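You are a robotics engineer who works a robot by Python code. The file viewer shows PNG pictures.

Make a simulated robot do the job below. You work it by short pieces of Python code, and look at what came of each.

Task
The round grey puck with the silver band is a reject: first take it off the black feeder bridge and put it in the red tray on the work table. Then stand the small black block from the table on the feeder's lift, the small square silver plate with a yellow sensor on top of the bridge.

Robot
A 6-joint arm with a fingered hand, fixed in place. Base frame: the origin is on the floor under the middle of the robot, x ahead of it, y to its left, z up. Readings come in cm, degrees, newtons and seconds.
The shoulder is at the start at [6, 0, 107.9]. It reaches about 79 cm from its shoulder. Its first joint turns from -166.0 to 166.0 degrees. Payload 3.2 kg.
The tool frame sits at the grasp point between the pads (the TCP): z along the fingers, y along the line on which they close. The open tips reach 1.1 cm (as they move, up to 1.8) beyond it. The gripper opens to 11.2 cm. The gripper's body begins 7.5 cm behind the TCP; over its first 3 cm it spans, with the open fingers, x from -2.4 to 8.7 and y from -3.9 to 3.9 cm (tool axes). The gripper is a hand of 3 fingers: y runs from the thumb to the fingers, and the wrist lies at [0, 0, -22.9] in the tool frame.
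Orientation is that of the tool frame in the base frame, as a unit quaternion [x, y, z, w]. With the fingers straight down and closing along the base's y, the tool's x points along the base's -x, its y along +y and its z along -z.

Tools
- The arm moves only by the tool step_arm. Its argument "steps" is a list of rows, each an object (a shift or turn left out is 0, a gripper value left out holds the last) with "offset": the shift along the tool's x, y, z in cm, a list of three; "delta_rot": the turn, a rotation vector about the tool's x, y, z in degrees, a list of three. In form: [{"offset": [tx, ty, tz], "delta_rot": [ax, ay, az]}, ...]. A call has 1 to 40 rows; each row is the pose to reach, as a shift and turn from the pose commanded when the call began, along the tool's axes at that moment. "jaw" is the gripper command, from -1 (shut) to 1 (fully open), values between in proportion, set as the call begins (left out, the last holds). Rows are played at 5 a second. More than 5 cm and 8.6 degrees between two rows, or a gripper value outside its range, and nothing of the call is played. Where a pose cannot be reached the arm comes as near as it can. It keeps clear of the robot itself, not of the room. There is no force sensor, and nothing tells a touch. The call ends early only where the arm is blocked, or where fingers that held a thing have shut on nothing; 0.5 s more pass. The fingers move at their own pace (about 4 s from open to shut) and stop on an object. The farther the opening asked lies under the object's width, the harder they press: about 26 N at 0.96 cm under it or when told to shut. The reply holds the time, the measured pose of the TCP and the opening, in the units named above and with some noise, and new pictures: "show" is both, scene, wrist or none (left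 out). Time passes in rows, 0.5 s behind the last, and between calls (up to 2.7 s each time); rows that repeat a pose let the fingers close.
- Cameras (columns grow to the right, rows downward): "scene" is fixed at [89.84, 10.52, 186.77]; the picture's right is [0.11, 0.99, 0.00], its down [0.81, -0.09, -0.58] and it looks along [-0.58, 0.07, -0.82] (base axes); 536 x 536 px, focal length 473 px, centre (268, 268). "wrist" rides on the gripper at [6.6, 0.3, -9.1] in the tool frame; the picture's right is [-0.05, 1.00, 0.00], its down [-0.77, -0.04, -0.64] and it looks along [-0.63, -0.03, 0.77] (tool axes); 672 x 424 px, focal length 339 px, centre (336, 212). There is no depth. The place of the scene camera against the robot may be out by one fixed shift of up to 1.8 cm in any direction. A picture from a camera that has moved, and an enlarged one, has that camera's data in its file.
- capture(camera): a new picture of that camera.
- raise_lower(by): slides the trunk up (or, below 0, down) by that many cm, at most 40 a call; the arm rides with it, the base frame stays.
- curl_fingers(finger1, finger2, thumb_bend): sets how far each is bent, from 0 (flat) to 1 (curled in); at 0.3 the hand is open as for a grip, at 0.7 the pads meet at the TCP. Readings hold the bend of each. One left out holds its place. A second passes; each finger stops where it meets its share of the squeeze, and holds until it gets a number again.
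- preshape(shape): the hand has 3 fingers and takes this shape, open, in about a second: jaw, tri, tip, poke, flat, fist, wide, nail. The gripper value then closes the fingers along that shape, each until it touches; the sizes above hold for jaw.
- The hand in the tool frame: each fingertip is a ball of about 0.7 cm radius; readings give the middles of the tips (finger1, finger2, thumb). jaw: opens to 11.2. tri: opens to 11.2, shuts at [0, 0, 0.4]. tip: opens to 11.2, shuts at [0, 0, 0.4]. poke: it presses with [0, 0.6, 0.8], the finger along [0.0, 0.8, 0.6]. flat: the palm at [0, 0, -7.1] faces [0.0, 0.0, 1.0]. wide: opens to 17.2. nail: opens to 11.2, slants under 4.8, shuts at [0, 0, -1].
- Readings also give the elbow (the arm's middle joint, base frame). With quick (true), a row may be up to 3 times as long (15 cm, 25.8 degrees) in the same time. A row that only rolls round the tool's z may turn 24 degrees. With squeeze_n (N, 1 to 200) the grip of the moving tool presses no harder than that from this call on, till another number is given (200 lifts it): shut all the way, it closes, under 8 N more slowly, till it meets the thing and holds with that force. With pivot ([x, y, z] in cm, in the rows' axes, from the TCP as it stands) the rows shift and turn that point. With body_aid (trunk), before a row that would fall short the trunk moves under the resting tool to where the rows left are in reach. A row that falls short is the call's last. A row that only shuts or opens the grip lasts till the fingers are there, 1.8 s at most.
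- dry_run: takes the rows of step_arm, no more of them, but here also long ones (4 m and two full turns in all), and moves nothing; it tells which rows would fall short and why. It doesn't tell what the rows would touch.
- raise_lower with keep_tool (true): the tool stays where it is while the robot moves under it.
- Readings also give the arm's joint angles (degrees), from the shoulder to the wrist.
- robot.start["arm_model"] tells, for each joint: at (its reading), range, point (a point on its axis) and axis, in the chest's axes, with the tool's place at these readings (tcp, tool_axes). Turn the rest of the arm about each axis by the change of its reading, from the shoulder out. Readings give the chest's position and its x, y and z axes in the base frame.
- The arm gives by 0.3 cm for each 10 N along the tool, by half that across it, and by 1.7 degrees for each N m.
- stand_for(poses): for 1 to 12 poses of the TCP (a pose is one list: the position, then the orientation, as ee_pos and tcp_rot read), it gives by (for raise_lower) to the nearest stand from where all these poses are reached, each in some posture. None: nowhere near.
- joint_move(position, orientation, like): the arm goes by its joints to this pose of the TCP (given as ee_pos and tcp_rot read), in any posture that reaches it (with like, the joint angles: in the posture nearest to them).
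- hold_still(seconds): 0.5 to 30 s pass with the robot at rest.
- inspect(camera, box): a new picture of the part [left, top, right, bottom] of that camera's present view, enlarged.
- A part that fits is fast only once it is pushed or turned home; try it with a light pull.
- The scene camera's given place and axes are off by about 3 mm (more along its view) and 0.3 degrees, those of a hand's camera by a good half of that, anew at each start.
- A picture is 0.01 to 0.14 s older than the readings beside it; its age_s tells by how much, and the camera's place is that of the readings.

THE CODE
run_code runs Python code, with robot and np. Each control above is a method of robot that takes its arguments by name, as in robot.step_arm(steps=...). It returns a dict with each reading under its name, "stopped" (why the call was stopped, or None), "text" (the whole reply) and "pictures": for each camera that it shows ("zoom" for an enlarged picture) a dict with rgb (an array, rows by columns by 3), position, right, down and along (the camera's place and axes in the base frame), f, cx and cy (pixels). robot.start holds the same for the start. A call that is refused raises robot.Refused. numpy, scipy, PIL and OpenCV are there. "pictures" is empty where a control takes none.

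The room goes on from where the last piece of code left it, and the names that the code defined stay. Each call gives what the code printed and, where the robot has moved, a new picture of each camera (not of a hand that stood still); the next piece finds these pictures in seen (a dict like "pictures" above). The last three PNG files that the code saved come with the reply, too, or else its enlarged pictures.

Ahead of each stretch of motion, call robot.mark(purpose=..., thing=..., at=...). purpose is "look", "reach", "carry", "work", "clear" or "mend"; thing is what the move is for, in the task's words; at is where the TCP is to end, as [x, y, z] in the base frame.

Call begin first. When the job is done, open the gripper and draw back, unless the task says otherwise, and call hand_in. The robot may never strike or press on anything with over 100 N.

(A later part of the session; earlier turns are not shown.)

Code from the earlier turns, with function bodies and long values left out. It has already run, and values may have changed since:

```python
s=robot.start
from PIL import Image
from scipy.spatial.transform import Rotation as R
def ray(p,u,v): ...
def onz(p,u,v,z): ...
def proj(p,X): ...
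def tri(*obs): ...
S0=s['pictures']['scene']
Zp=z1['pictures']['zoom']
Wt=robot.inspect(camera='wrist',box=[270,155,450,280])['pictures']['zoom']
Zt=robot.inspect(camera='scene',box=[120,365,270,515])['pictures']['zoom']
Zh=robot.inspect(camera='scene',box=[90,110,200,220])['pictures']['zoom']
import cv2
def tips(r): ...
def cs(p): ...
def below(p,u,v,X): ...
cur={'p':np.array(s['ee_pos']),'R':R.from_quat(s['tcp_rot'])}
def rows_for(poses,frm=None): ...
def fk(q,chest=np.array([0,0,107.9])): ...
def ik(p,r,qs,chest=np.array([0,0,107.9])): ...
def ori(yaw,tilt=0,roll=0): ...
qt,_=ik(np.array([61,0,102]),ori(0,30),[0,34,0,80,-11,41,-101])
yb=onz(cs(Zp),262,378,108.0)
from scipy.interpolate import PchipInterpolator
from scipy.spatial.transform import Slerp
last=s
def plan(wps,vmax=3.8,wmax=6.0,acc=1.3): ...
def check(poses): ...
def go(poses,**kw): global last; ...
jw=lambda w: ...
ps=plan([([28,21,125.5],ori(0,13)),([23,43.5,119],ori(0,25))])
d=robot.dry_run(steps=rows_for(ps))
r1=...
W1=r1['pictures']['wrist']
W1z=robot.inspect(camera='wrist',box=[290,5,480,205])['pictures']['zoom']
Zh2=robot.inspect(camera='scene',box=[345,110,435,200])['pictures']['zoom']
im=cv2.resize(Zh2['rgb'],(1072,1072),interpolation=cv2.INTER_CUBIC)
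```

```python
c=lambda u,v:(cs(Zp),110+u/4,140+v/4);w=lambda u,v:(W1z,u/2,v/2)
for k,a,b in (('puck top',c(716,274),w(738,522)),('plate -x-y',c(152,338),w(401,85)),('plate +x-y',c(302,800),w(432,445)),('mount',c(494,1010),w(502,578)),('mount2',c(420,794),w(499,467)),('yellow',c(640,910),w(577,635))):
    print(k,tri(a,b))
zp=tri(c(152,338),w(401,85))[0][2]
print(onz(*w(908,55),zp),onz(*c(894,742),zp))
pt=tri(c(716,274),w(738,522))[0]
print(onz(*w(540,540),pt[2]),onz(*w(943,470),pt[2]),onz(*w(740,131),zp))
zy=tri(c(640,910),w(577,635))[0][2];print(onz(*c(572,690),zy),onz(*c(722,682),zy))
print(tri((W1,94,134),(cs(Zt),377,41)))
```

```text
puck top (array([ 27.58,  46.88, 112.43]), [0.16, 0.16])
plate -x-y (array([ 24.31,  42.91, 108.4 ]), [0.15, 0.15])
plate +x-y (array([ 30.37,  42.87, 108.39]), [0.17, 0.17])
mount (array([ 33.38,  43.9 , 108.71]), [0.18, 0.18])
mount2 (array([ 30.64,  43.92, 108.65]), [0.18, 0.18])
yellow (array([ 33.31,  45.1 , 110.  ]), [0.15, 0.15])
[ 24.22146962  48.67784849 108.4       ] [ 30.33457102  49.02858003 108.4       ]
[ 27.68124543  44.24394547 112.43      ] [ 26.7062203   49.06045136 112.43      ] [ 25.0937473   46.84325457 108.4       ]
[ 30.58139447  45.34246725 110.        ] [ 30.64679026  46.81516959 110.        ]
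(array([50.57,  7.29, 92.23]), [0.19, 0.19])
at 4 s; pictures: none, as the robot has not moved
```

```python
ps=plan([([25.3,46.5,115.4],ori(0,25)),([27.3,46.72,111.2],ori(0,25))],vmax=2.2,acc=0.8)
d=robot.dry_run(steps=rows_for(ps));print(d['text'])
if 'would fall short' not in d['text']:
    robot.mark(purpose='reach',thing='round grey puck with the silver band',at=[27.3,46.72,111.2])
    r2=go(ps,show='both')
    Z=robot.inspect(camera='scene',box=[355,170,445,260])['pictures']['zoom']
    print(tips(r2))
```

```text
every row is in reach
fingertips at the last pose, as now bent (base frame): [[26.6, 51.5, 110.3], [28.4, 51.5, 111.1], [27.4, 41.8, 110.8]]
time_s: 5.7
ee_pos: [27.17, 46.71, 111.04]
tcp_rot: [0.001, 0.977, -0.002, 0.214]
grip_width: 8.03
shape: jaw
bend: [0.41, 0.41, 0.41]
fingertips: [[1.05, 4.82, 0.43], [-1.02, 4.81, 0.47], [0.05, -4.9, 0.31]]
joint angles: [-76.0, 41.7, 0.0, 46.7, -56.6, 103.7, -45.8]
elbow: [11.54, 21.62, 127.64]
joints allow a turn about the tool's z of: [210.0, -120.0]
trunk travel left (down, up): [-56.2, 2.8]
chest position: [-0.04, -0.03, 107.88]
chest axes: [[1.0, 0.0, 0.0], [0.0, 1.0, -0.0001], [0.0, 0.0001, 1.0]]
[array([ 26.40942775,  51.52924047, 110.19368378]), array([ 28.30658319,  51.51679508, 111.02268701]), array([ 27.24039809,  41.80876015, 110.7545319 ])]
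at 6 s; pictures: scene, wrist, 021_zoom.png
```

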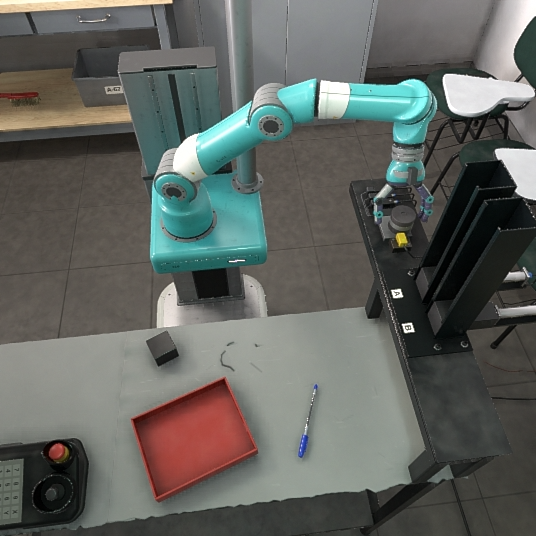

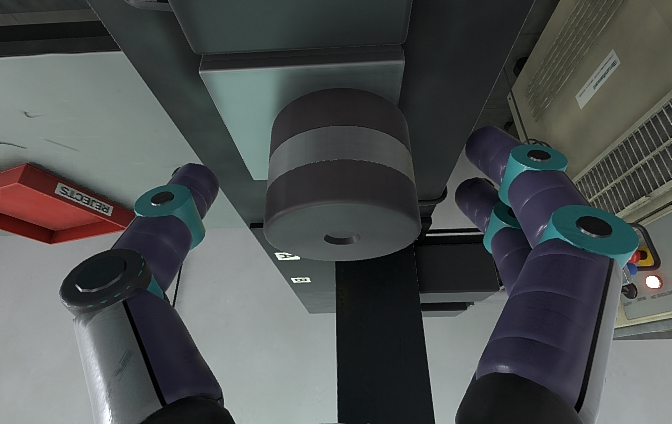

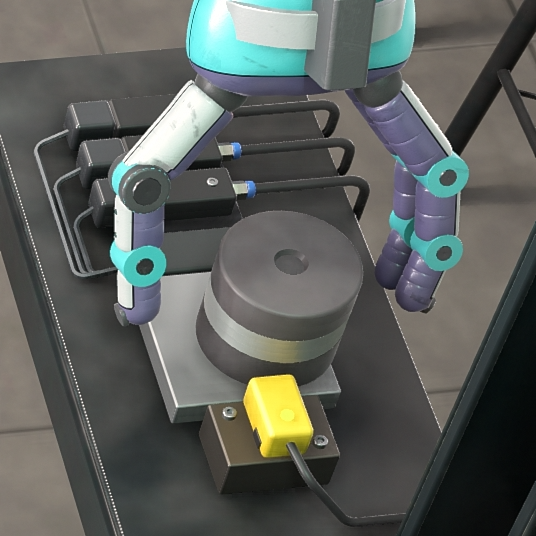

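```python
W2=r2['pictures']['wrist']
print(tri(w(738,522),(W2,342,238)),tri(c(716,274),(W2,342,238)))
print(tri(w(401,85),(W2,200,71)),tri(w(908,55),(W2,404,60)),tri(w(432,445),(W2,252,180)))
robot.mark(purpose='reach',thing='round grey puck with the silver band',at=[27.3,46.72,111.2])
r3=go([(cur['p'],cur['R'])],jaw=-1,show='both')
Z=robot.inspect(camera='scene',box=[355,170,445,260])['pictures']['zoom']
print(tips(r3))
```

```text
(array([ 27.41,  46.73, 112.53]), [0.04, 0.04]) (array([ 27.63,  46.88, 112.51]), [0.12, 0.12])
(array([ 24.37,  42.77, 108.29]), [0.04, 0.04]) (array([ 24.14,  48.66, 108.56]), [0.04, 0.04]) (array([ 30.18,  42.75, 108.54]), [0.04, 0.04])
time_s: 8.0
ee_pos: [27.14, 46.74, 111.0]
tcp_rot: [0.001, 0.977, -0.002, 0.214]
grip_width: 4.21
shape: jaw
bend: [0.57, 0.55, 0.54]
fingertips: [[0.99, 2.53, 0.44], [-1.0, 2.85, 0.39], [-0.02, -2.9, 0.31]]
joint angles: [-76.0, 41.7, 0.0, 46.7, -56.6, 103.6, -45.7]
elbow: [11.42, 21.58, 127.95]
joints allow a turn about the tool's z of: [210.0, -120.0]
trunk travel left (down, up): [-56.2, 2.8]
chest position: [-0.04, -0.03, 107.88]
chest axes: [[1.0, 0.0, 0.0], [0.0, 1.0, -0.0002], [0.0, 0.0002, 1.0]]
[array([ 26.43168129,  49.26915416, 110.17764738]), array([ 28.21946756,  49.58718339, 111.05381954]), array([ 27.27960677,  43.83866332, 110.73683574])]
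at 8 s; pictures: scene, wrist, 024_zoom.png
```

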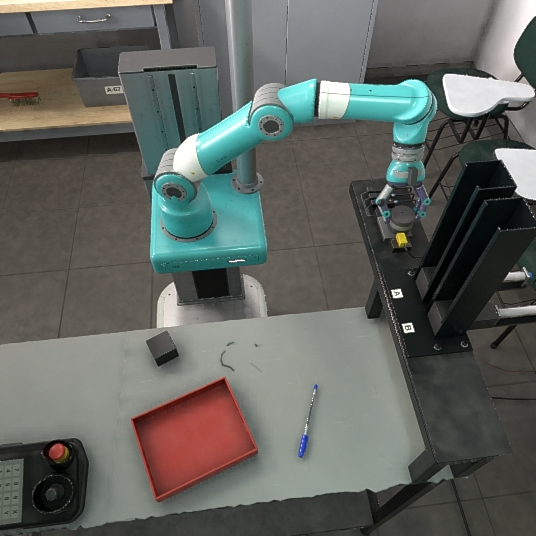

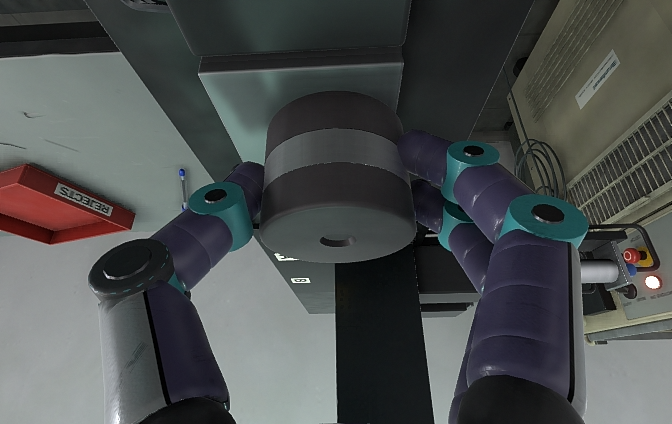

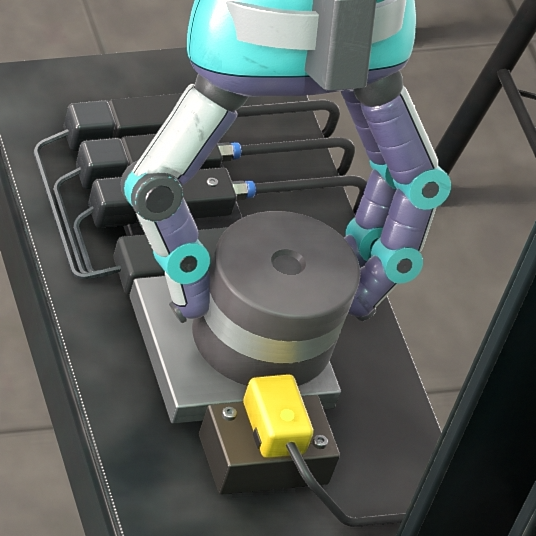

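```python
O=ori(0,25)
ps=plan([([27.1,46.4,114.0],O),([28,38,115.5],O),([43,16,110.5],O),([59.5,1.5,102.5],O),([61.3,0.3,98.5],O)],vmax=3.6,acc=0.9)
check(ps)
d=robot.dry_run(steps=rows_for(ps));print(d['text'])
if 'would fall short' not in d['text']:
    robot.mark(purpose='carry',thing='round grey puck with the silver band',at=[61.3,0.3,98.5])
    r4=go(ps,show='both')
    Zp2=robot.inspect(camera='scene',box=[355,185,445,275])['pictures']['zoom']
    Zt2=robot.inspect(camera='scene',box=[120,365,270,515])['pictures']['zoom']
```

```text
[ 27.3  46.7 111.7] [-76.  42.   0.  45. -57. 105. -47.] 0.0
[ 27.1  46.6 113.1] [-76.  42.   0.  41. -60. 110. -51.] 0.0
[ 27.2  45.2 114.6] [-76.  39.   0.  44. -60. 110. -51.] 0.0
[ 27.5  42.1 115.2] [-74.  30.   0.  58. -56. 103. -47.] 0.0
[ 27.9  38.7 115.5] [-72.  22.   0.  70. -53.  96. -44.] 0.0
[ 28.7  35.3 115.4] [-70.  16.   0.  80. -51.  91. -43.] 0.0
[ 30.1  32.1 115. ] [-66.  11.   0.  88. -49.  86. -44.] 0.0
[ 31.9  29.1 114.5] [-61.   7.   0.  94. -46.  81. -45.] 0.0
[ 33.9  26.3 113.8] [-55.   5.   0.  98. -44.  76. -48.] 0.0
[ 36.1  23.7 113.1] [-49.   3.   0. 101. -41.  71. -52.] 0.0
[ 38.3  21.1 112.3] [-43.   3.   0. 104. -38.  66. -56.] 0.0
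[ 40.6  18.6 111.4] [-37.   4.   0. 105. -35.  62. -61.] 0.0
[ 42.9  16.1 110.5] [-31.   5.   0. 105. -32.  58. -66.] 0.0
[ 45.2  13.6 109.7] [-25.   7.   0. 104. -29.  54. -72.] 0.0
[ 47.7  11.3 108.9] [-19.  10.   0. 102. -25.  52. -78.] 0.0
[ 50.2   9.  108. ] [-15.  14.   0.  99. -22.  50. -83.] 0.0
[ 52.7   6.8 107. ] [-10.  18.   0.  95. -19.  49. -88.] 0.0
[ 55.2   4.7 105.7] [ -7.  23.   0.  91. -17.  48. -93.] 0.0
[ 57.7   2.8 104.2] [ -4.  28.   0.  86. -15.  48. -97.] 0.0
[ 59.7   1.4 102.2] [  -2.   33.    0.   82.  -13.   47. -100.] 0.0
[ 60.7   0.7 100.3] [  -1.   36.    0.   81.  -12.   44. -100.] 0.0
[61.1  0.4 99. ] [  -1.   38.    0.   80.  -11.   43. -100.] 0.0
[61.3  0.3 98.5] [  -0.   39.    0.   80.  -11.   42. -100.] 0.0
every row is in reach
fingertips at the last pose, as now bent (base frame): [[60.5, 2.7, 97.7], [62.3, 3.0, 98.5], [61.3, -2.7, 98.2]]
time_s: 12.9
ee_pos: [61.21, 0.2, 98.39]
tcp_rot: [0.001, 0.977, -0.001, 0.214]
grip_width: 4.19
shape: jaw
bend: [0.57, 0.55, 0.54]
fingertips: [[0.99, 2.53, 0.44], [-0.98, 2.73, 0.47], [-0.02, -2.9, 0.31]]
joint angles: [-0.3, 38.7, 0.0, 80.2, -11.4, 42.2, -100.1]
elbow: [27.03, 0.06, 128.82]
joints allow a turn about the tool's z of: [270.0, -70.0]
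trunk travel left (down, up): [-56.2, 2.8]
chest position: [-0.02, -0.05, 107.88]
chest axes: [[1.0, 0.0, -0.0002], [0.0, 1.0, 0.0], [0.0002, 0.0, 1.0]]
at 13 s; pictures: scene, wrist, 028_zoom.png, 029_zoom.png
```

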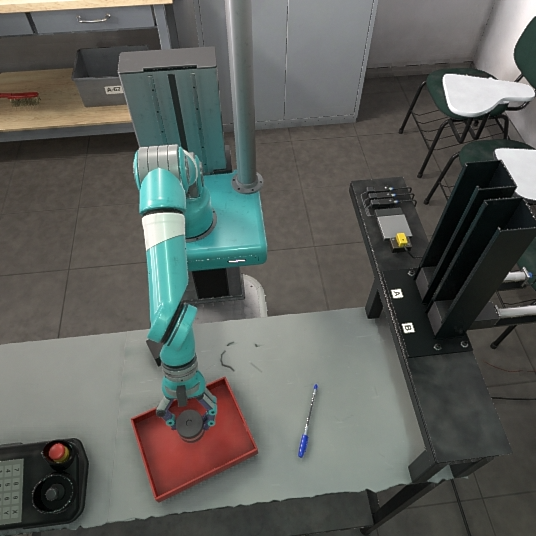

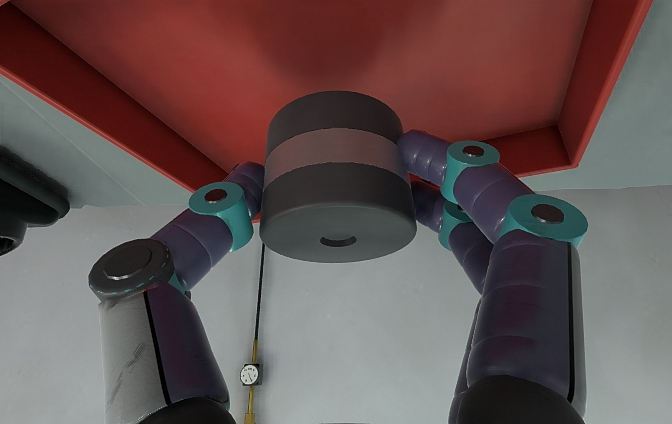

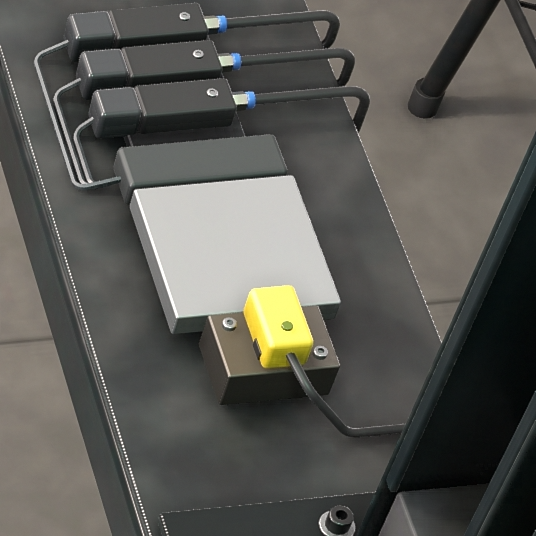

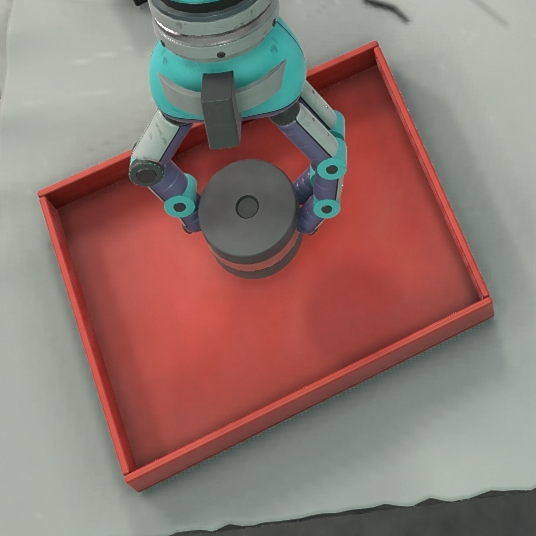

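```python
W4=r4['pictures']['wrist']
t4=tri((W4,579,167),(cs(Zt),492,300),(Wt,567,307));print(t4)
print('inner floor corner',tri((W4,557,125),(Wt,546,271)))
ti=tri((W4,571,164),(cs(Zt),482,297));print(ti,below(W4,557,125,ti[0]))
print(tri((W4,579,167),(Wt,567,307)))
print([onz(cs(Zp2),u,v,108.42).round(2) for u,v in ((133,190),(294,176),(341,301),(177,319))])
```

```text
(array([66.37, 12.28, 94.52]), [0.06, 0.07, 0.1])
inner floor corner (array([65.77, 11.48, 92.29]), [0.07, 0.07])
(array([66.12, 11.81, 94.41]), [0.03, 0.03]) [66.118637   11.8117813  91.92923497]
(array([66.42, 12.27, 94.49]), [0.07, 0.07])
[array([ 24.35,  42.99, 108.42]), array([ 24.35,  49.03, 108.42]), array([ 30.3 ,  49.04, 108.42]), array([ 30.45,  43.05, 108.42])]
at 13 s; pictures: none, as the robot has not moved
```

```python
Wa=robot.inspect(camera='wrist',box=[0,0,320,202])['pictures']['zoom']
Wc=robot.inspect(camera='wrist',box=[472,70,672,196])['pictures']['zoom']
for n,p in (('a',Wa),('b',Wc),('c',Wt)):
    Image.fromarray(np.clip(p['rgb']*1.6,0,255).astype(np.uint8)).resize((1344,848),Image.LANCZOS).save(n+'.png')
```

```text
at 13 s; pictures: a.png, b.png, c.png
```

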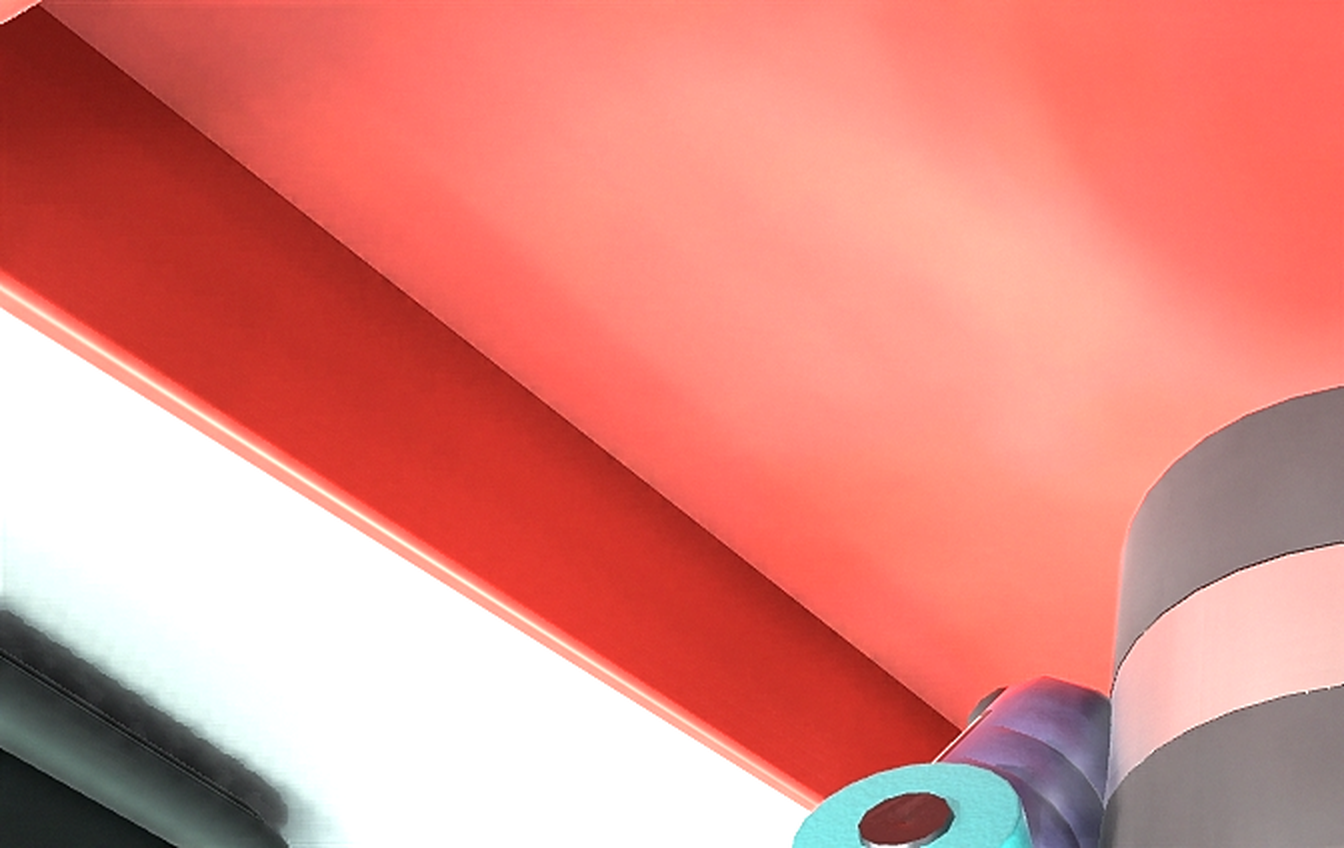

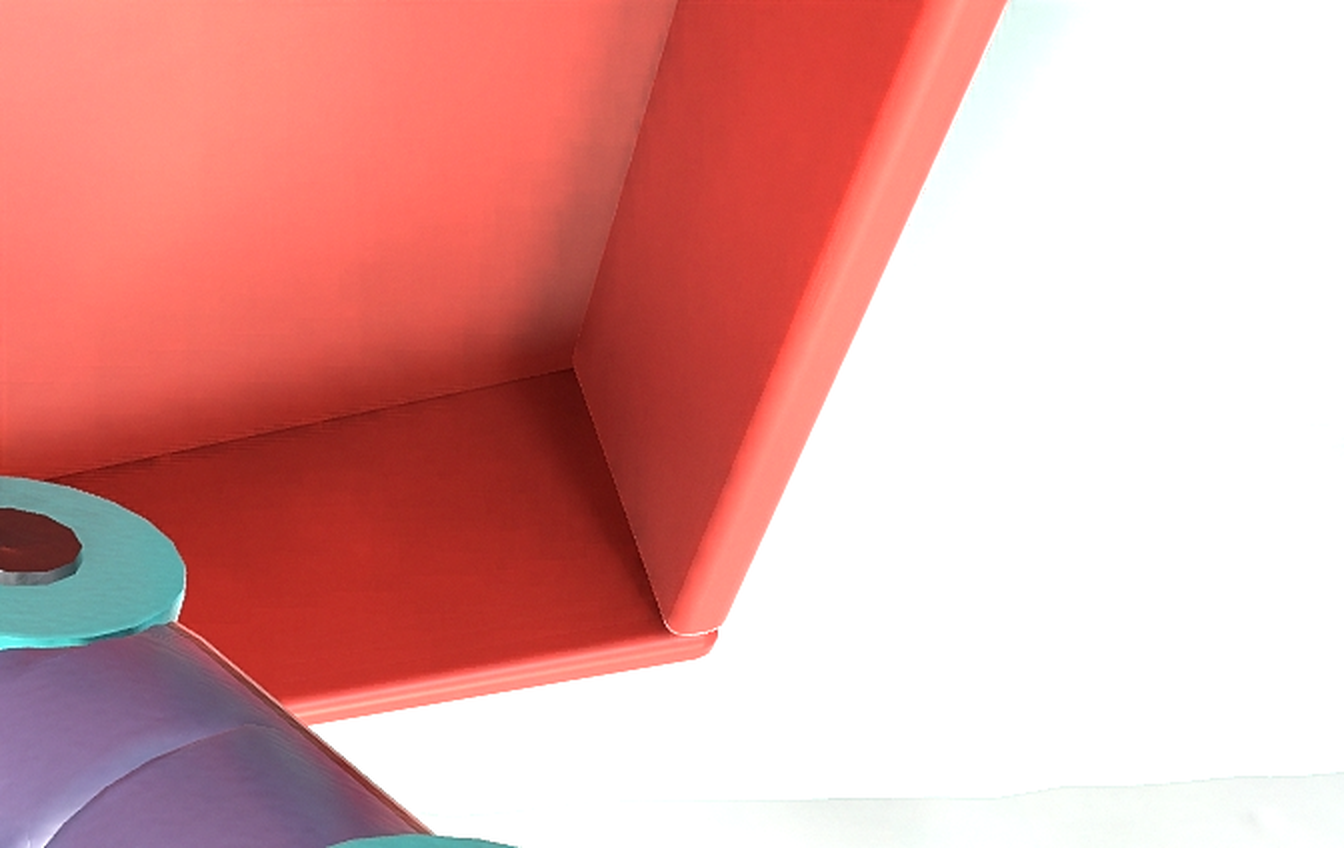

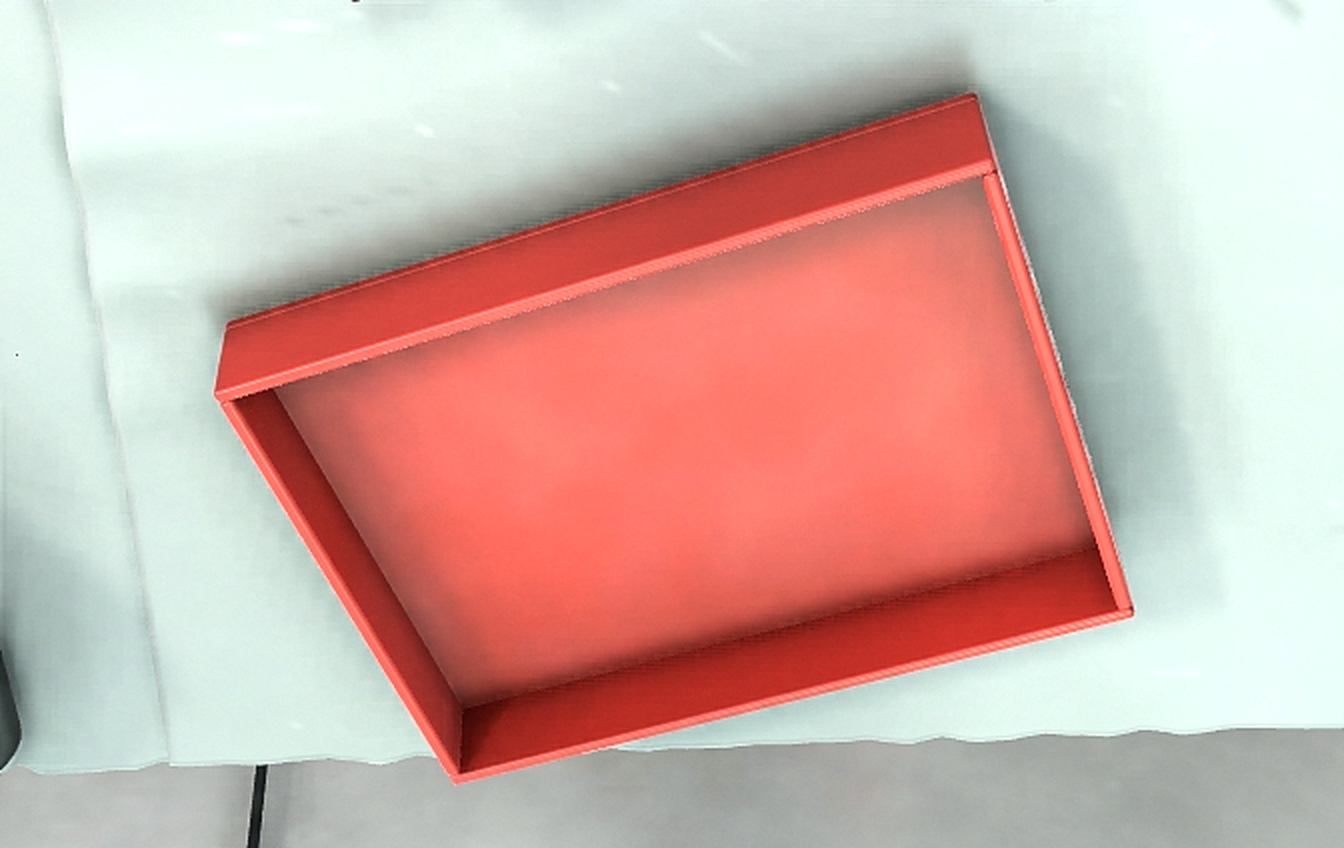

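```python
def lineX(pa,a1,a2,pb,b):
    o,d1=ray(pa,*a1);_,d2=ray(pa,*a2);n=np.cross(d1,d2);ob,db=ray(pb,*b);return (ob+db*((o-ob)@n)/(db@n)).round(2)
print(tri((Wa,20,2),(cs(Zt),58,208)))
print(lineX(Wt,(137,194),(231,354.5),Wa,(100,68)),lineX(Wt,(137,194),(231,354.5),Wa,(480,365.5)))
print(lineX(Wt,(549,273),(231,354.5),Wc,(287,184)),lineX(Wt,(549,273),(231,354.5),Wc,(25,240.5)))
print(lineX(Wt,(111,202),(228,391),Wa,(0,153)),lineX(Wt,(111,202),(228,391),Wa,(406,404)))
```

```text
(array([ 58.13, -10.97,  92.  ]), [0.03, 0.03])
[ 59.46 -10.74  91.84] [70.01 -7.29 91.72]
[66.77 12.34 91.39] [67.97  8.43 91.43]
[ 59.15 -11.28  94.29] [67.91 -8.32 94.23]
at 13 s; pictures: none, as the robot has not moved
```

```python
ps=plan([([61.4,0.3,94.3],O)],vmax=1.3,acc=0.5)
robot.mark(purpose='carry',thing='round grey puck with the silver band',at=[61.4,0.3,94.3])
r5=go(ps,show='both')
W5=r5['pictures']['wrist']
Z=robot.inspect(camera='scene',box=[140,370,240,470])
```

```text
time_s: 14.4
ee_pos: [61.33, 0.08, 94.4]
tcp_rot: [0.001, 0.977, -0.001, 0.215]
grip_width: 4.19
shape: jaw
bend: [0.57, 0.55, 0.54]
fingertips: [[0.99, 2.53, 0.44], [-0.98, 2.73, 0.47], [-0.02, -2.9, 0.31]]
joint angles: [-0.3, 42.4, 0.0, 82.9, -9.5, 34.7, -97.9]
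elbow: [28.44, 0.13, 127.38]
joints allow a turn about the tool's z of: [270.0, -70.0]
trunk travel left (down, up): [-56.2, 2.8]
chest position: [-0.06, -0.05, 107.89]
chest axes: [[1.0, 0.0, 0.0002], [0.0, 1.0, 0.0], [-0.0002, 0.0, 1.0]]
at 15 s; pictures: scene, wrist, 034_zoom.png
```

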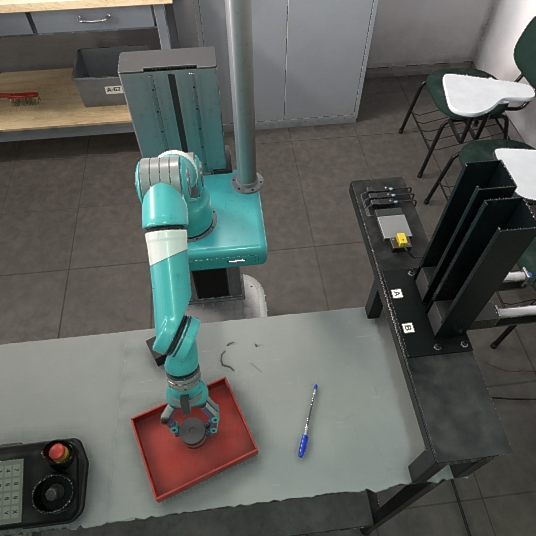

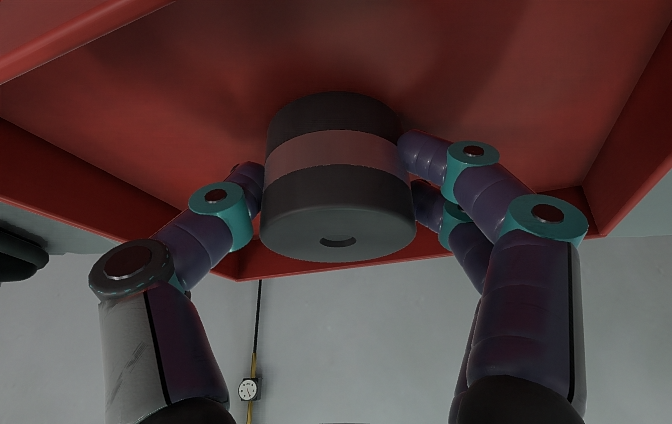

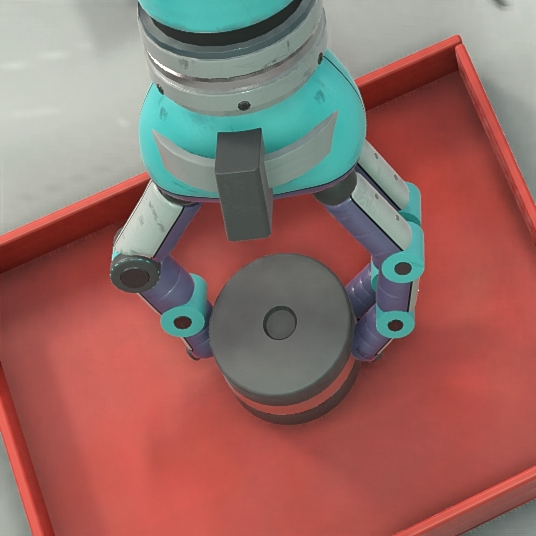

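```python
robot.mark(purpose='clear',thing='round grey puck with the silver band',at=[61.4,0.3,94.3])
r6=go([(cur['p'],cur['R'])],jaw=jw(8.2))
OB=ori(24.4,18);zB=OB.apply([0,0,1])
gB=np.array([42.95,-5.95,93.65])-0.4*zB;pre=gB-5.5*zB
if r6['grip_width']>7:
    ps=plan([([60.3,0.2,98.6],O),([52,-3,101.5],ori(12,21.5)),(pre,OB)],vmax=3.0,acc=1.0)
    check(ps+[(gB,OB)])
    d=robot.dry_run(steps=rows_for(ps+[(gB,OB)]));print(d['text'])
    if 'would fall short' not in d['text']:
        robot.mark(purpose='reach',thing='small black block',at=[round(float(x),2) for x in pre])
        r7=go(ps,show='both')
        W7z=robot.inspect(camera='wrist',box=[176,0,496,202])['pictures']['zoom']
```

```text
time_s: 16.1
ee_pos: [61.41, 0.17, 94.33]
tcp_rot: [0.001, 0.977, -0.002, 0.214]
grip_width: 7.94
shape: jaw
bend: [0.41, 0.41, 0.42]
fingertips: [[0.98, 4.72, 0.43], [-0.97, 4.67, 0.39], [-0.01, -4.88, 0.25]]
joint angles: [-0.3, 42.4, 0.0, 83.0, -9.5, 34.5, -97.8]
elbow: [28.43, 0.43, 127.37]
joints allow a turn about the tool's z of: [270.0, -70.0]
trunk travel left (down, up): [-56.2, 2.8]
chest position: [-0.04, -0.04, 107.88]
chest axes: [[1.0, 0.0, 0.0], [0.0, 1.0, -0.0001], [0.0, 0.0001, 1.0]]
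[61.4  0.3 94.9] [ -0.  42.   0.  83.  -9.  35. -98.] 0.0
[61.1  0.3 96.3] [ -0.  40.   0.  83. -10.  37. -99.] 0.0
[60.3  0.2 98.6] [  -0.   37.    0.   84.  -11.   40. -100.] 0.0
[ 58.1  -0.5 100.1] [   2.   32.    0.   88.   -7.   42. -109.] 0.0
[ 55.7  -1.5 101. ] [   4.   28.    0.   93.   -4.   43. -117.] 0.0
[ 53.1  -2.6 101.4] [   6.   24.    0.   98.   -1.   43. -125.] 0.0
[ 50.5  -3.5 101.5] [   9.   20.    0.  104.    2.   43. -132.] 0.0
[ 47.9  -4.5 101.3] [  11.   17.    0.  109.    4.   43. -140.] 0.0
[ 45.3  -5.4 100.7] [  14.   14.    0.  114.    6.   43. -147.] 0.0
[ 43.1  -6.1 100. ] [  16.   12.    0.  118.    9.   42. -154.] 0.0
[41.8 -6.5 99.5] [  18.   11.    0.  121.   10.   42. -158.] 0.0
[41.3 -6.7 99.3] [  18.   11.    0.  122.   10.   41. -160.] 0.0
[42.8 -6.  94. ] [  16.   20.    0.  123.   20.   30. -162.] 0.0
every row is in reach
fingertips at the last pose, as now bent (base frame): [[40.0, -2.1, 93.3], [41.8, -1.4, 93.9], [44.8, -10.5, 93.7]]
time_s: 18.9
ee_pos: [41.16, -6.79, 99.15]
tcp_rot: [-0.207, 0.965, 0.032, 0.155]
grip_width: 7.94
shape: jaw
bend: [0.41, 0.41, 0.42]
fingertips: [[0.98, 4.72, 0.43], [-0.97, 4.67, 0.39], [-0.01, -4.88, 0.25]]
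joint angles: [18.6, 10.6, 0.0, 122.5, 10.9, 40.8, -159.8]
elbow: [14.44, -2.75, 136.31]
joints allow a turn about the tool's z of: [330.0, -10.0]
trunk travel left (down, up): [-56.2, 2.8]
chest position: [-0.05, -0.04, 107.88]
chest axes: [[1.0, 0.0, 0.0001], [0.0, 1.0, -0.0001], [-0.0001, 0.0001, 1.0]]
at 19 s; pictures: scene, wrist, 039_zoom.png
```

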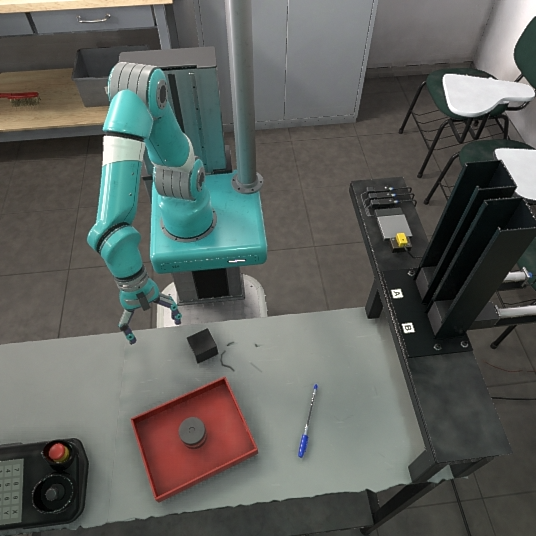

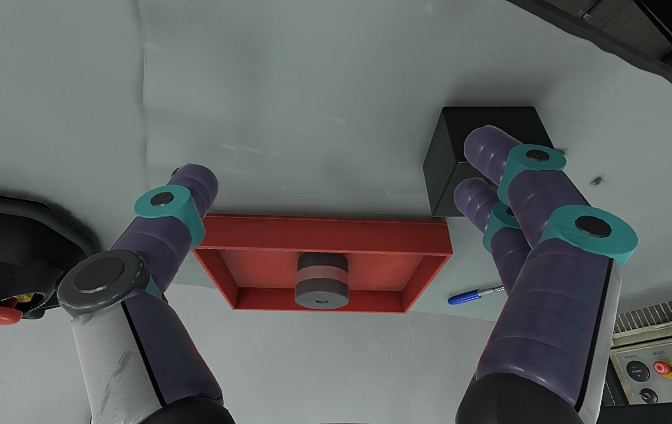

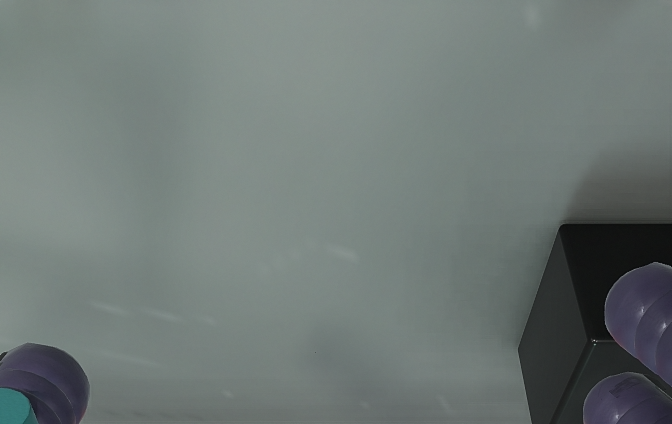

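```python
Zb2=robot.inspect(camera='scene',box=[160,300,250,390])['pictures']['zoom']
W7b=robot.inspect(camera='wrist',box=[380,85,604,226])['pictures']['zoom']
cc=robot.capture(camera='scene');print(cc['text'])
print(np.abs(cc['pictures']['scene']['rgb'].astype(float)-r7['pictures']['scene']['rgb'])[320:375,180:230].mean())
Image.fromarray(Zb2['rgb']).resize((1072,1072),Image.LANCZOS).save('a.png')
Image.fromarray(np.clip(W7b['rgb']*1.7,0,255).astype(np.uint8)).resize((1344,848),Image.LANCZOS).save('b.png')
Image.fromarray(np.hstack([x['pictures']['scene']['rgb'][300:400,130:240] for x in (s,r3,r5,r7)])).resize((1760,400),Image.LANCZOS).save('c.png')
```

```text
taken
0.821939393939394
at 19 s; pictures: a.png, b.png, c.png
```

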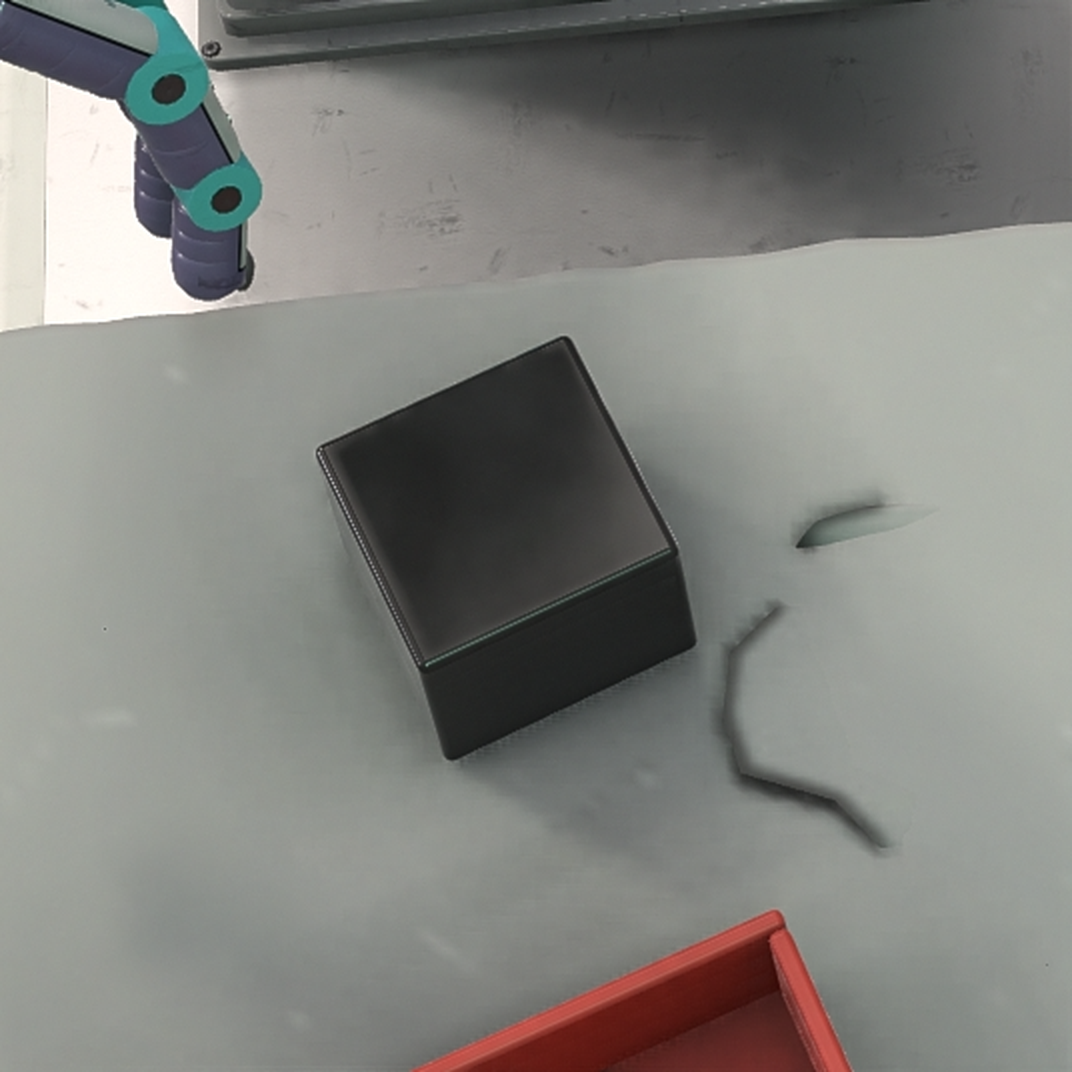

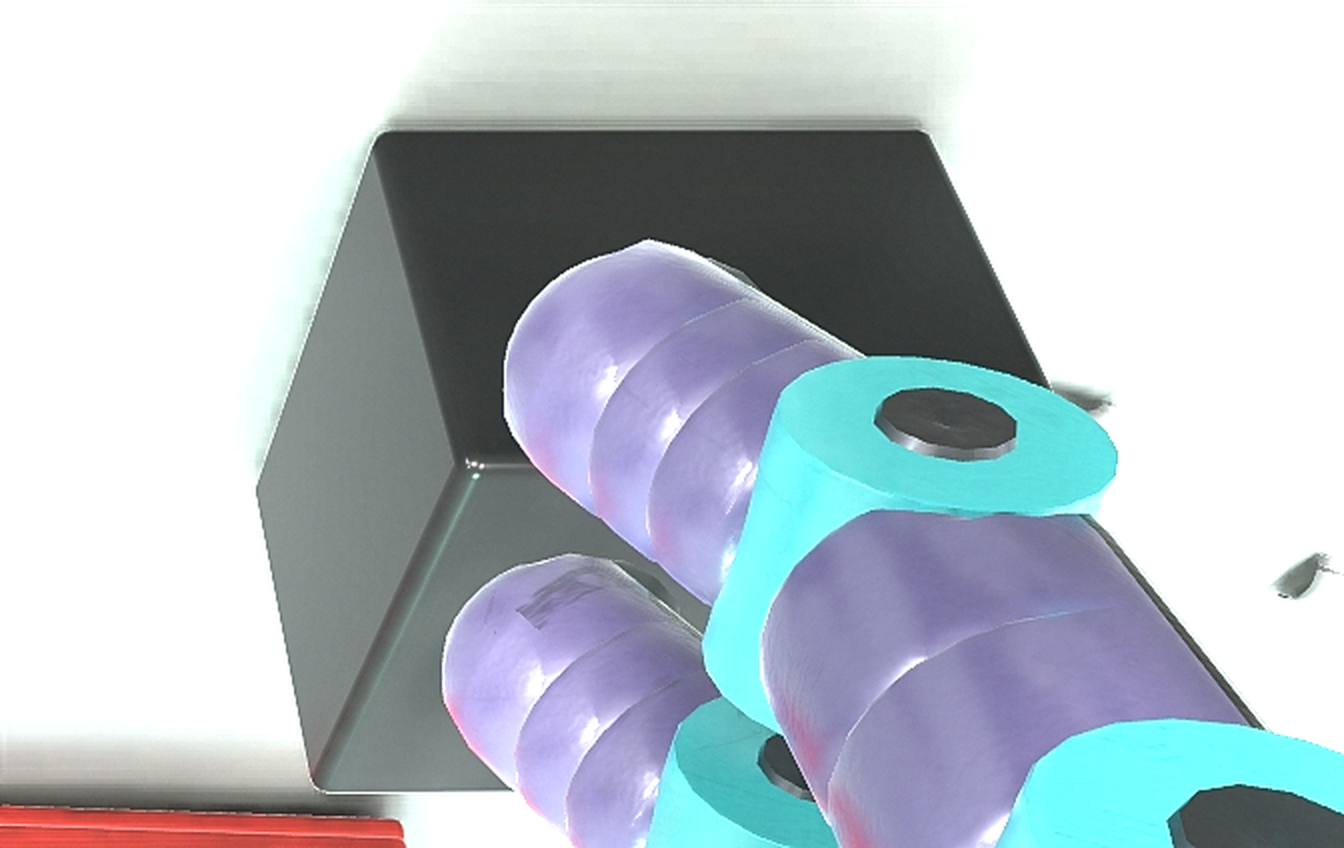

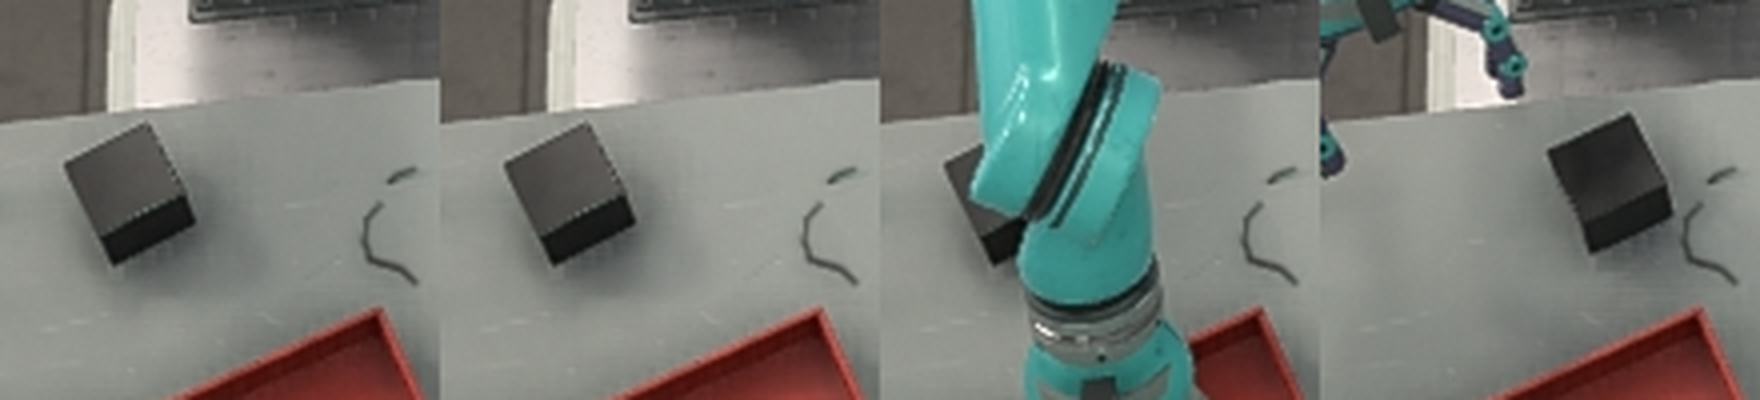

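```python
c2=lambda u,v:(cs(Zb2),u/2,v/2);w2=lambda u,v:(W7b,u/2,v/2)
a=tri(c2(316,451),w2(466,467));b=tri(c2(422,671),w2(313,794));bb=tri(c2(447,762),w2(256,490));print(a,b,bb)
zt=(a[0][2]+b[0][2])/2
C=np.array([onz(*c2(u,v),zt) for u,v in ((568,334),(316,451),(422,671),(680,550))]);print(C,C.mean(0))
print([ (np.linalg.norm(C[i]-C[i-1]).round(2),np.degrees(np.arctan2(*(C[i]-C[i-1])[[1,0]])).round(1)%90) for i in range(4)])
Cb=np.array([onz(*w2(u,v),bb[0][2]) for u,v in ((928,129),(378,130),(256,490))]);print(Cb,(Cb[0]+Cb[2])/2)
print([ (np.linalg.norm(Cb[i]-Cb[i-1]).round(2),np.degrees(np.arctan2(*(Cb[i]-Cb[i-1])[[1,0]])).round(1)%90) for i in (1,2)])
```

```text
(array([41.92, -0.28, 95.16]), [0.23, 0.23]) (array([46.46,  1.5 , 95.21]), [0.21, 0.21]) (array([46.44,  1.48, 91.33]), [0.22, 0.22])
[[40.24024797  4.12318815 95.185     ]
 [42.09339113 -0.44755976 95.185     ]
 [46.58352345  1.33426364 95.185     ]
 [44.76978745  5.92447464 95.185     ]] [43.4217375   2.73359167 95.185     ]
[(np.float64(4.87), np.float64(21.69999999999999)), (np.float64(4.93), np.float64(22.099999999999994)), (np.float64(4.83), np.float64(21.6)), (np.float64(4.94), np.float64(21.599999999999994))]
[[39.93037111  4.47312761 91.33      ]
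 [41.73047565 -0.13998523 91.33      ]
 [46.34792133  1.68205838 91.33      ]] [43.13914622  3.077593   91.33      ]
[(np.float64(4.95), np.float64(21.299999999999997)), (np.float64(4.96), np.float64(21.5))]
at 19 s; pictures: none, as the robot has not moved
```

```python
OB=ori(21.5,19);zB=OB.apply([0,0,1])
gB=np.array([43.17,3.05,93.65])-0.4*zB;pre=gB-3.8*zB
ps=plan([([41.5,0.5,99.0],OB),(pre,OB)],vmax=2.6,acc=0.9)
check(ps+[(gB,OB)])
d=robot.dry_run(steps=rows_for(ps+[(gB,OB)]));print(d['text'])
if 'would fall short' not in d['text']:
    robot.mark(purpose='reach',thing='small black block',at=[round(float(x),2) for x in pre])
    r8=go(ps,show='both')
    W8=r8['pictures']['wrist'];print([proj(W8,x).round(0) for x in Cb])
```

```text
[41.3 -6.2 99.3] [  18.   11.    0.  122.   10.   41. -158.] 0.0
[41.3 -5.  99.3] [  15.   10.    0.  123.   10.   40. -155.] 0.0
[41.3 -3.  99.2] [  11.    9.    0.  125.   10.   37. -149.] 0.0
[41.4 -0.7 99.1] [   7.    9.    0.  126.    9.   35. -142.] 0.0
[41.6  1.3 98.7] [   3.    9.    0.  126.    8.   33. -136.] 0.0
[41.8  2.2 97.9] [   1.   10.    0.  127.    9.   30. -134.] 0.0
[41.9  2.5 97.6] [   0.   11.    0.  127.    9.   29. -133.] 0.0
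[43.  3. 94.] [  -1.   18.    0.  127.   16.   22. -136.] 0.0
every row is in reach
fingertips at the last pose, as now bent (base frame): [[40.5, 7.0, 93.3], [42.3, 7.7, 93.9], [44.8, -1.6, 93.7]]
time_s: 20.6
ee_pos: [41.78, 2.47, 97.51]
tcp_rot: [-0.184, 0.969, 0.031, 0.159]
grip_width: 7.94
shape: jaw
bend: [0.41, 0.41, 0.42]
fingertips: [[0.98, 4.72, 0.43], [-0.97, 4.67, 0.39], [-0.01, -4.88, 0.25]]
joint angles: [0.5, 10.8, 0.0, 127.0, 8.8, 29.7, -133.3]
elbow: [14.66, -0.13, 136.28]
joints allow a turn about the tool's z of: [300.0, -40.0]
trunk travel left (down, up): [-56.2, 2.8]
chest position: [-0.04, -0.04, 107.88]
chest axes: [[1.0, 0.0, 0.0], [0.0, 1.0, -0.0001], [0.0, 0.0001, 1.0]]
[array([398.,  51.]), array([275.,  57.]), array([294., 143.])]
at 21 s; pictures: scene, wrist
```

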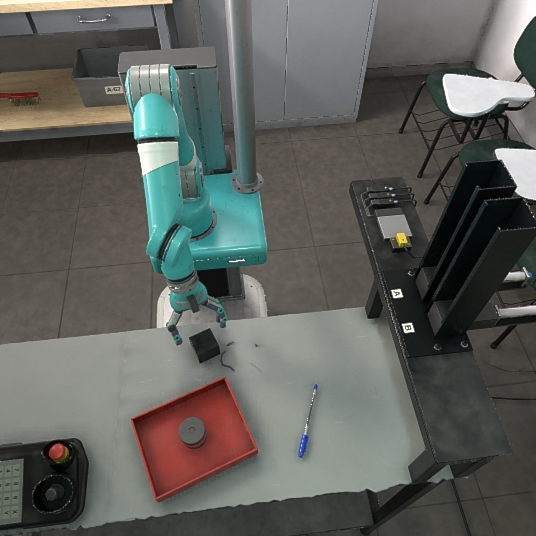

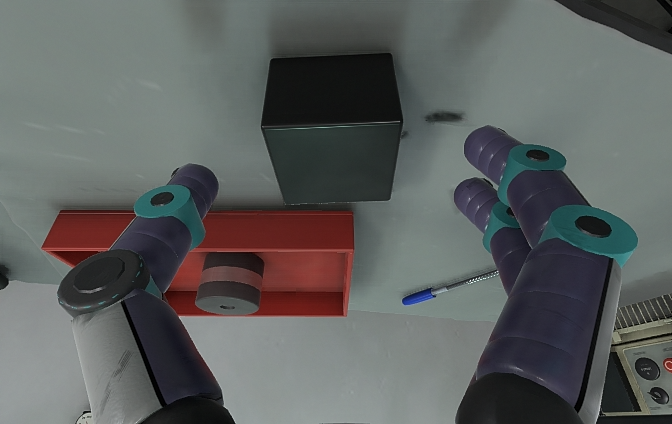

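```python
Zb3=robot.inspect(camera='scene',box=[160,300,250,390])['pictures']['zoom']
W8b=robot.inspect(camera='wrist',box=[190,40,480,223])['pictures']['zoom']
Image.fromarray(Zb3['rgb']).resize((1072,1072),Image.LANCZOS).save('a.png')
Image.fromarray(np.clip(W8b['rgb']*1.5,0,255).astype(np.uint8)).resize((1344,848),Image.LANCZOS).save('b.png')
```

```text
at 21 s; pictures: a.png, b.png
```

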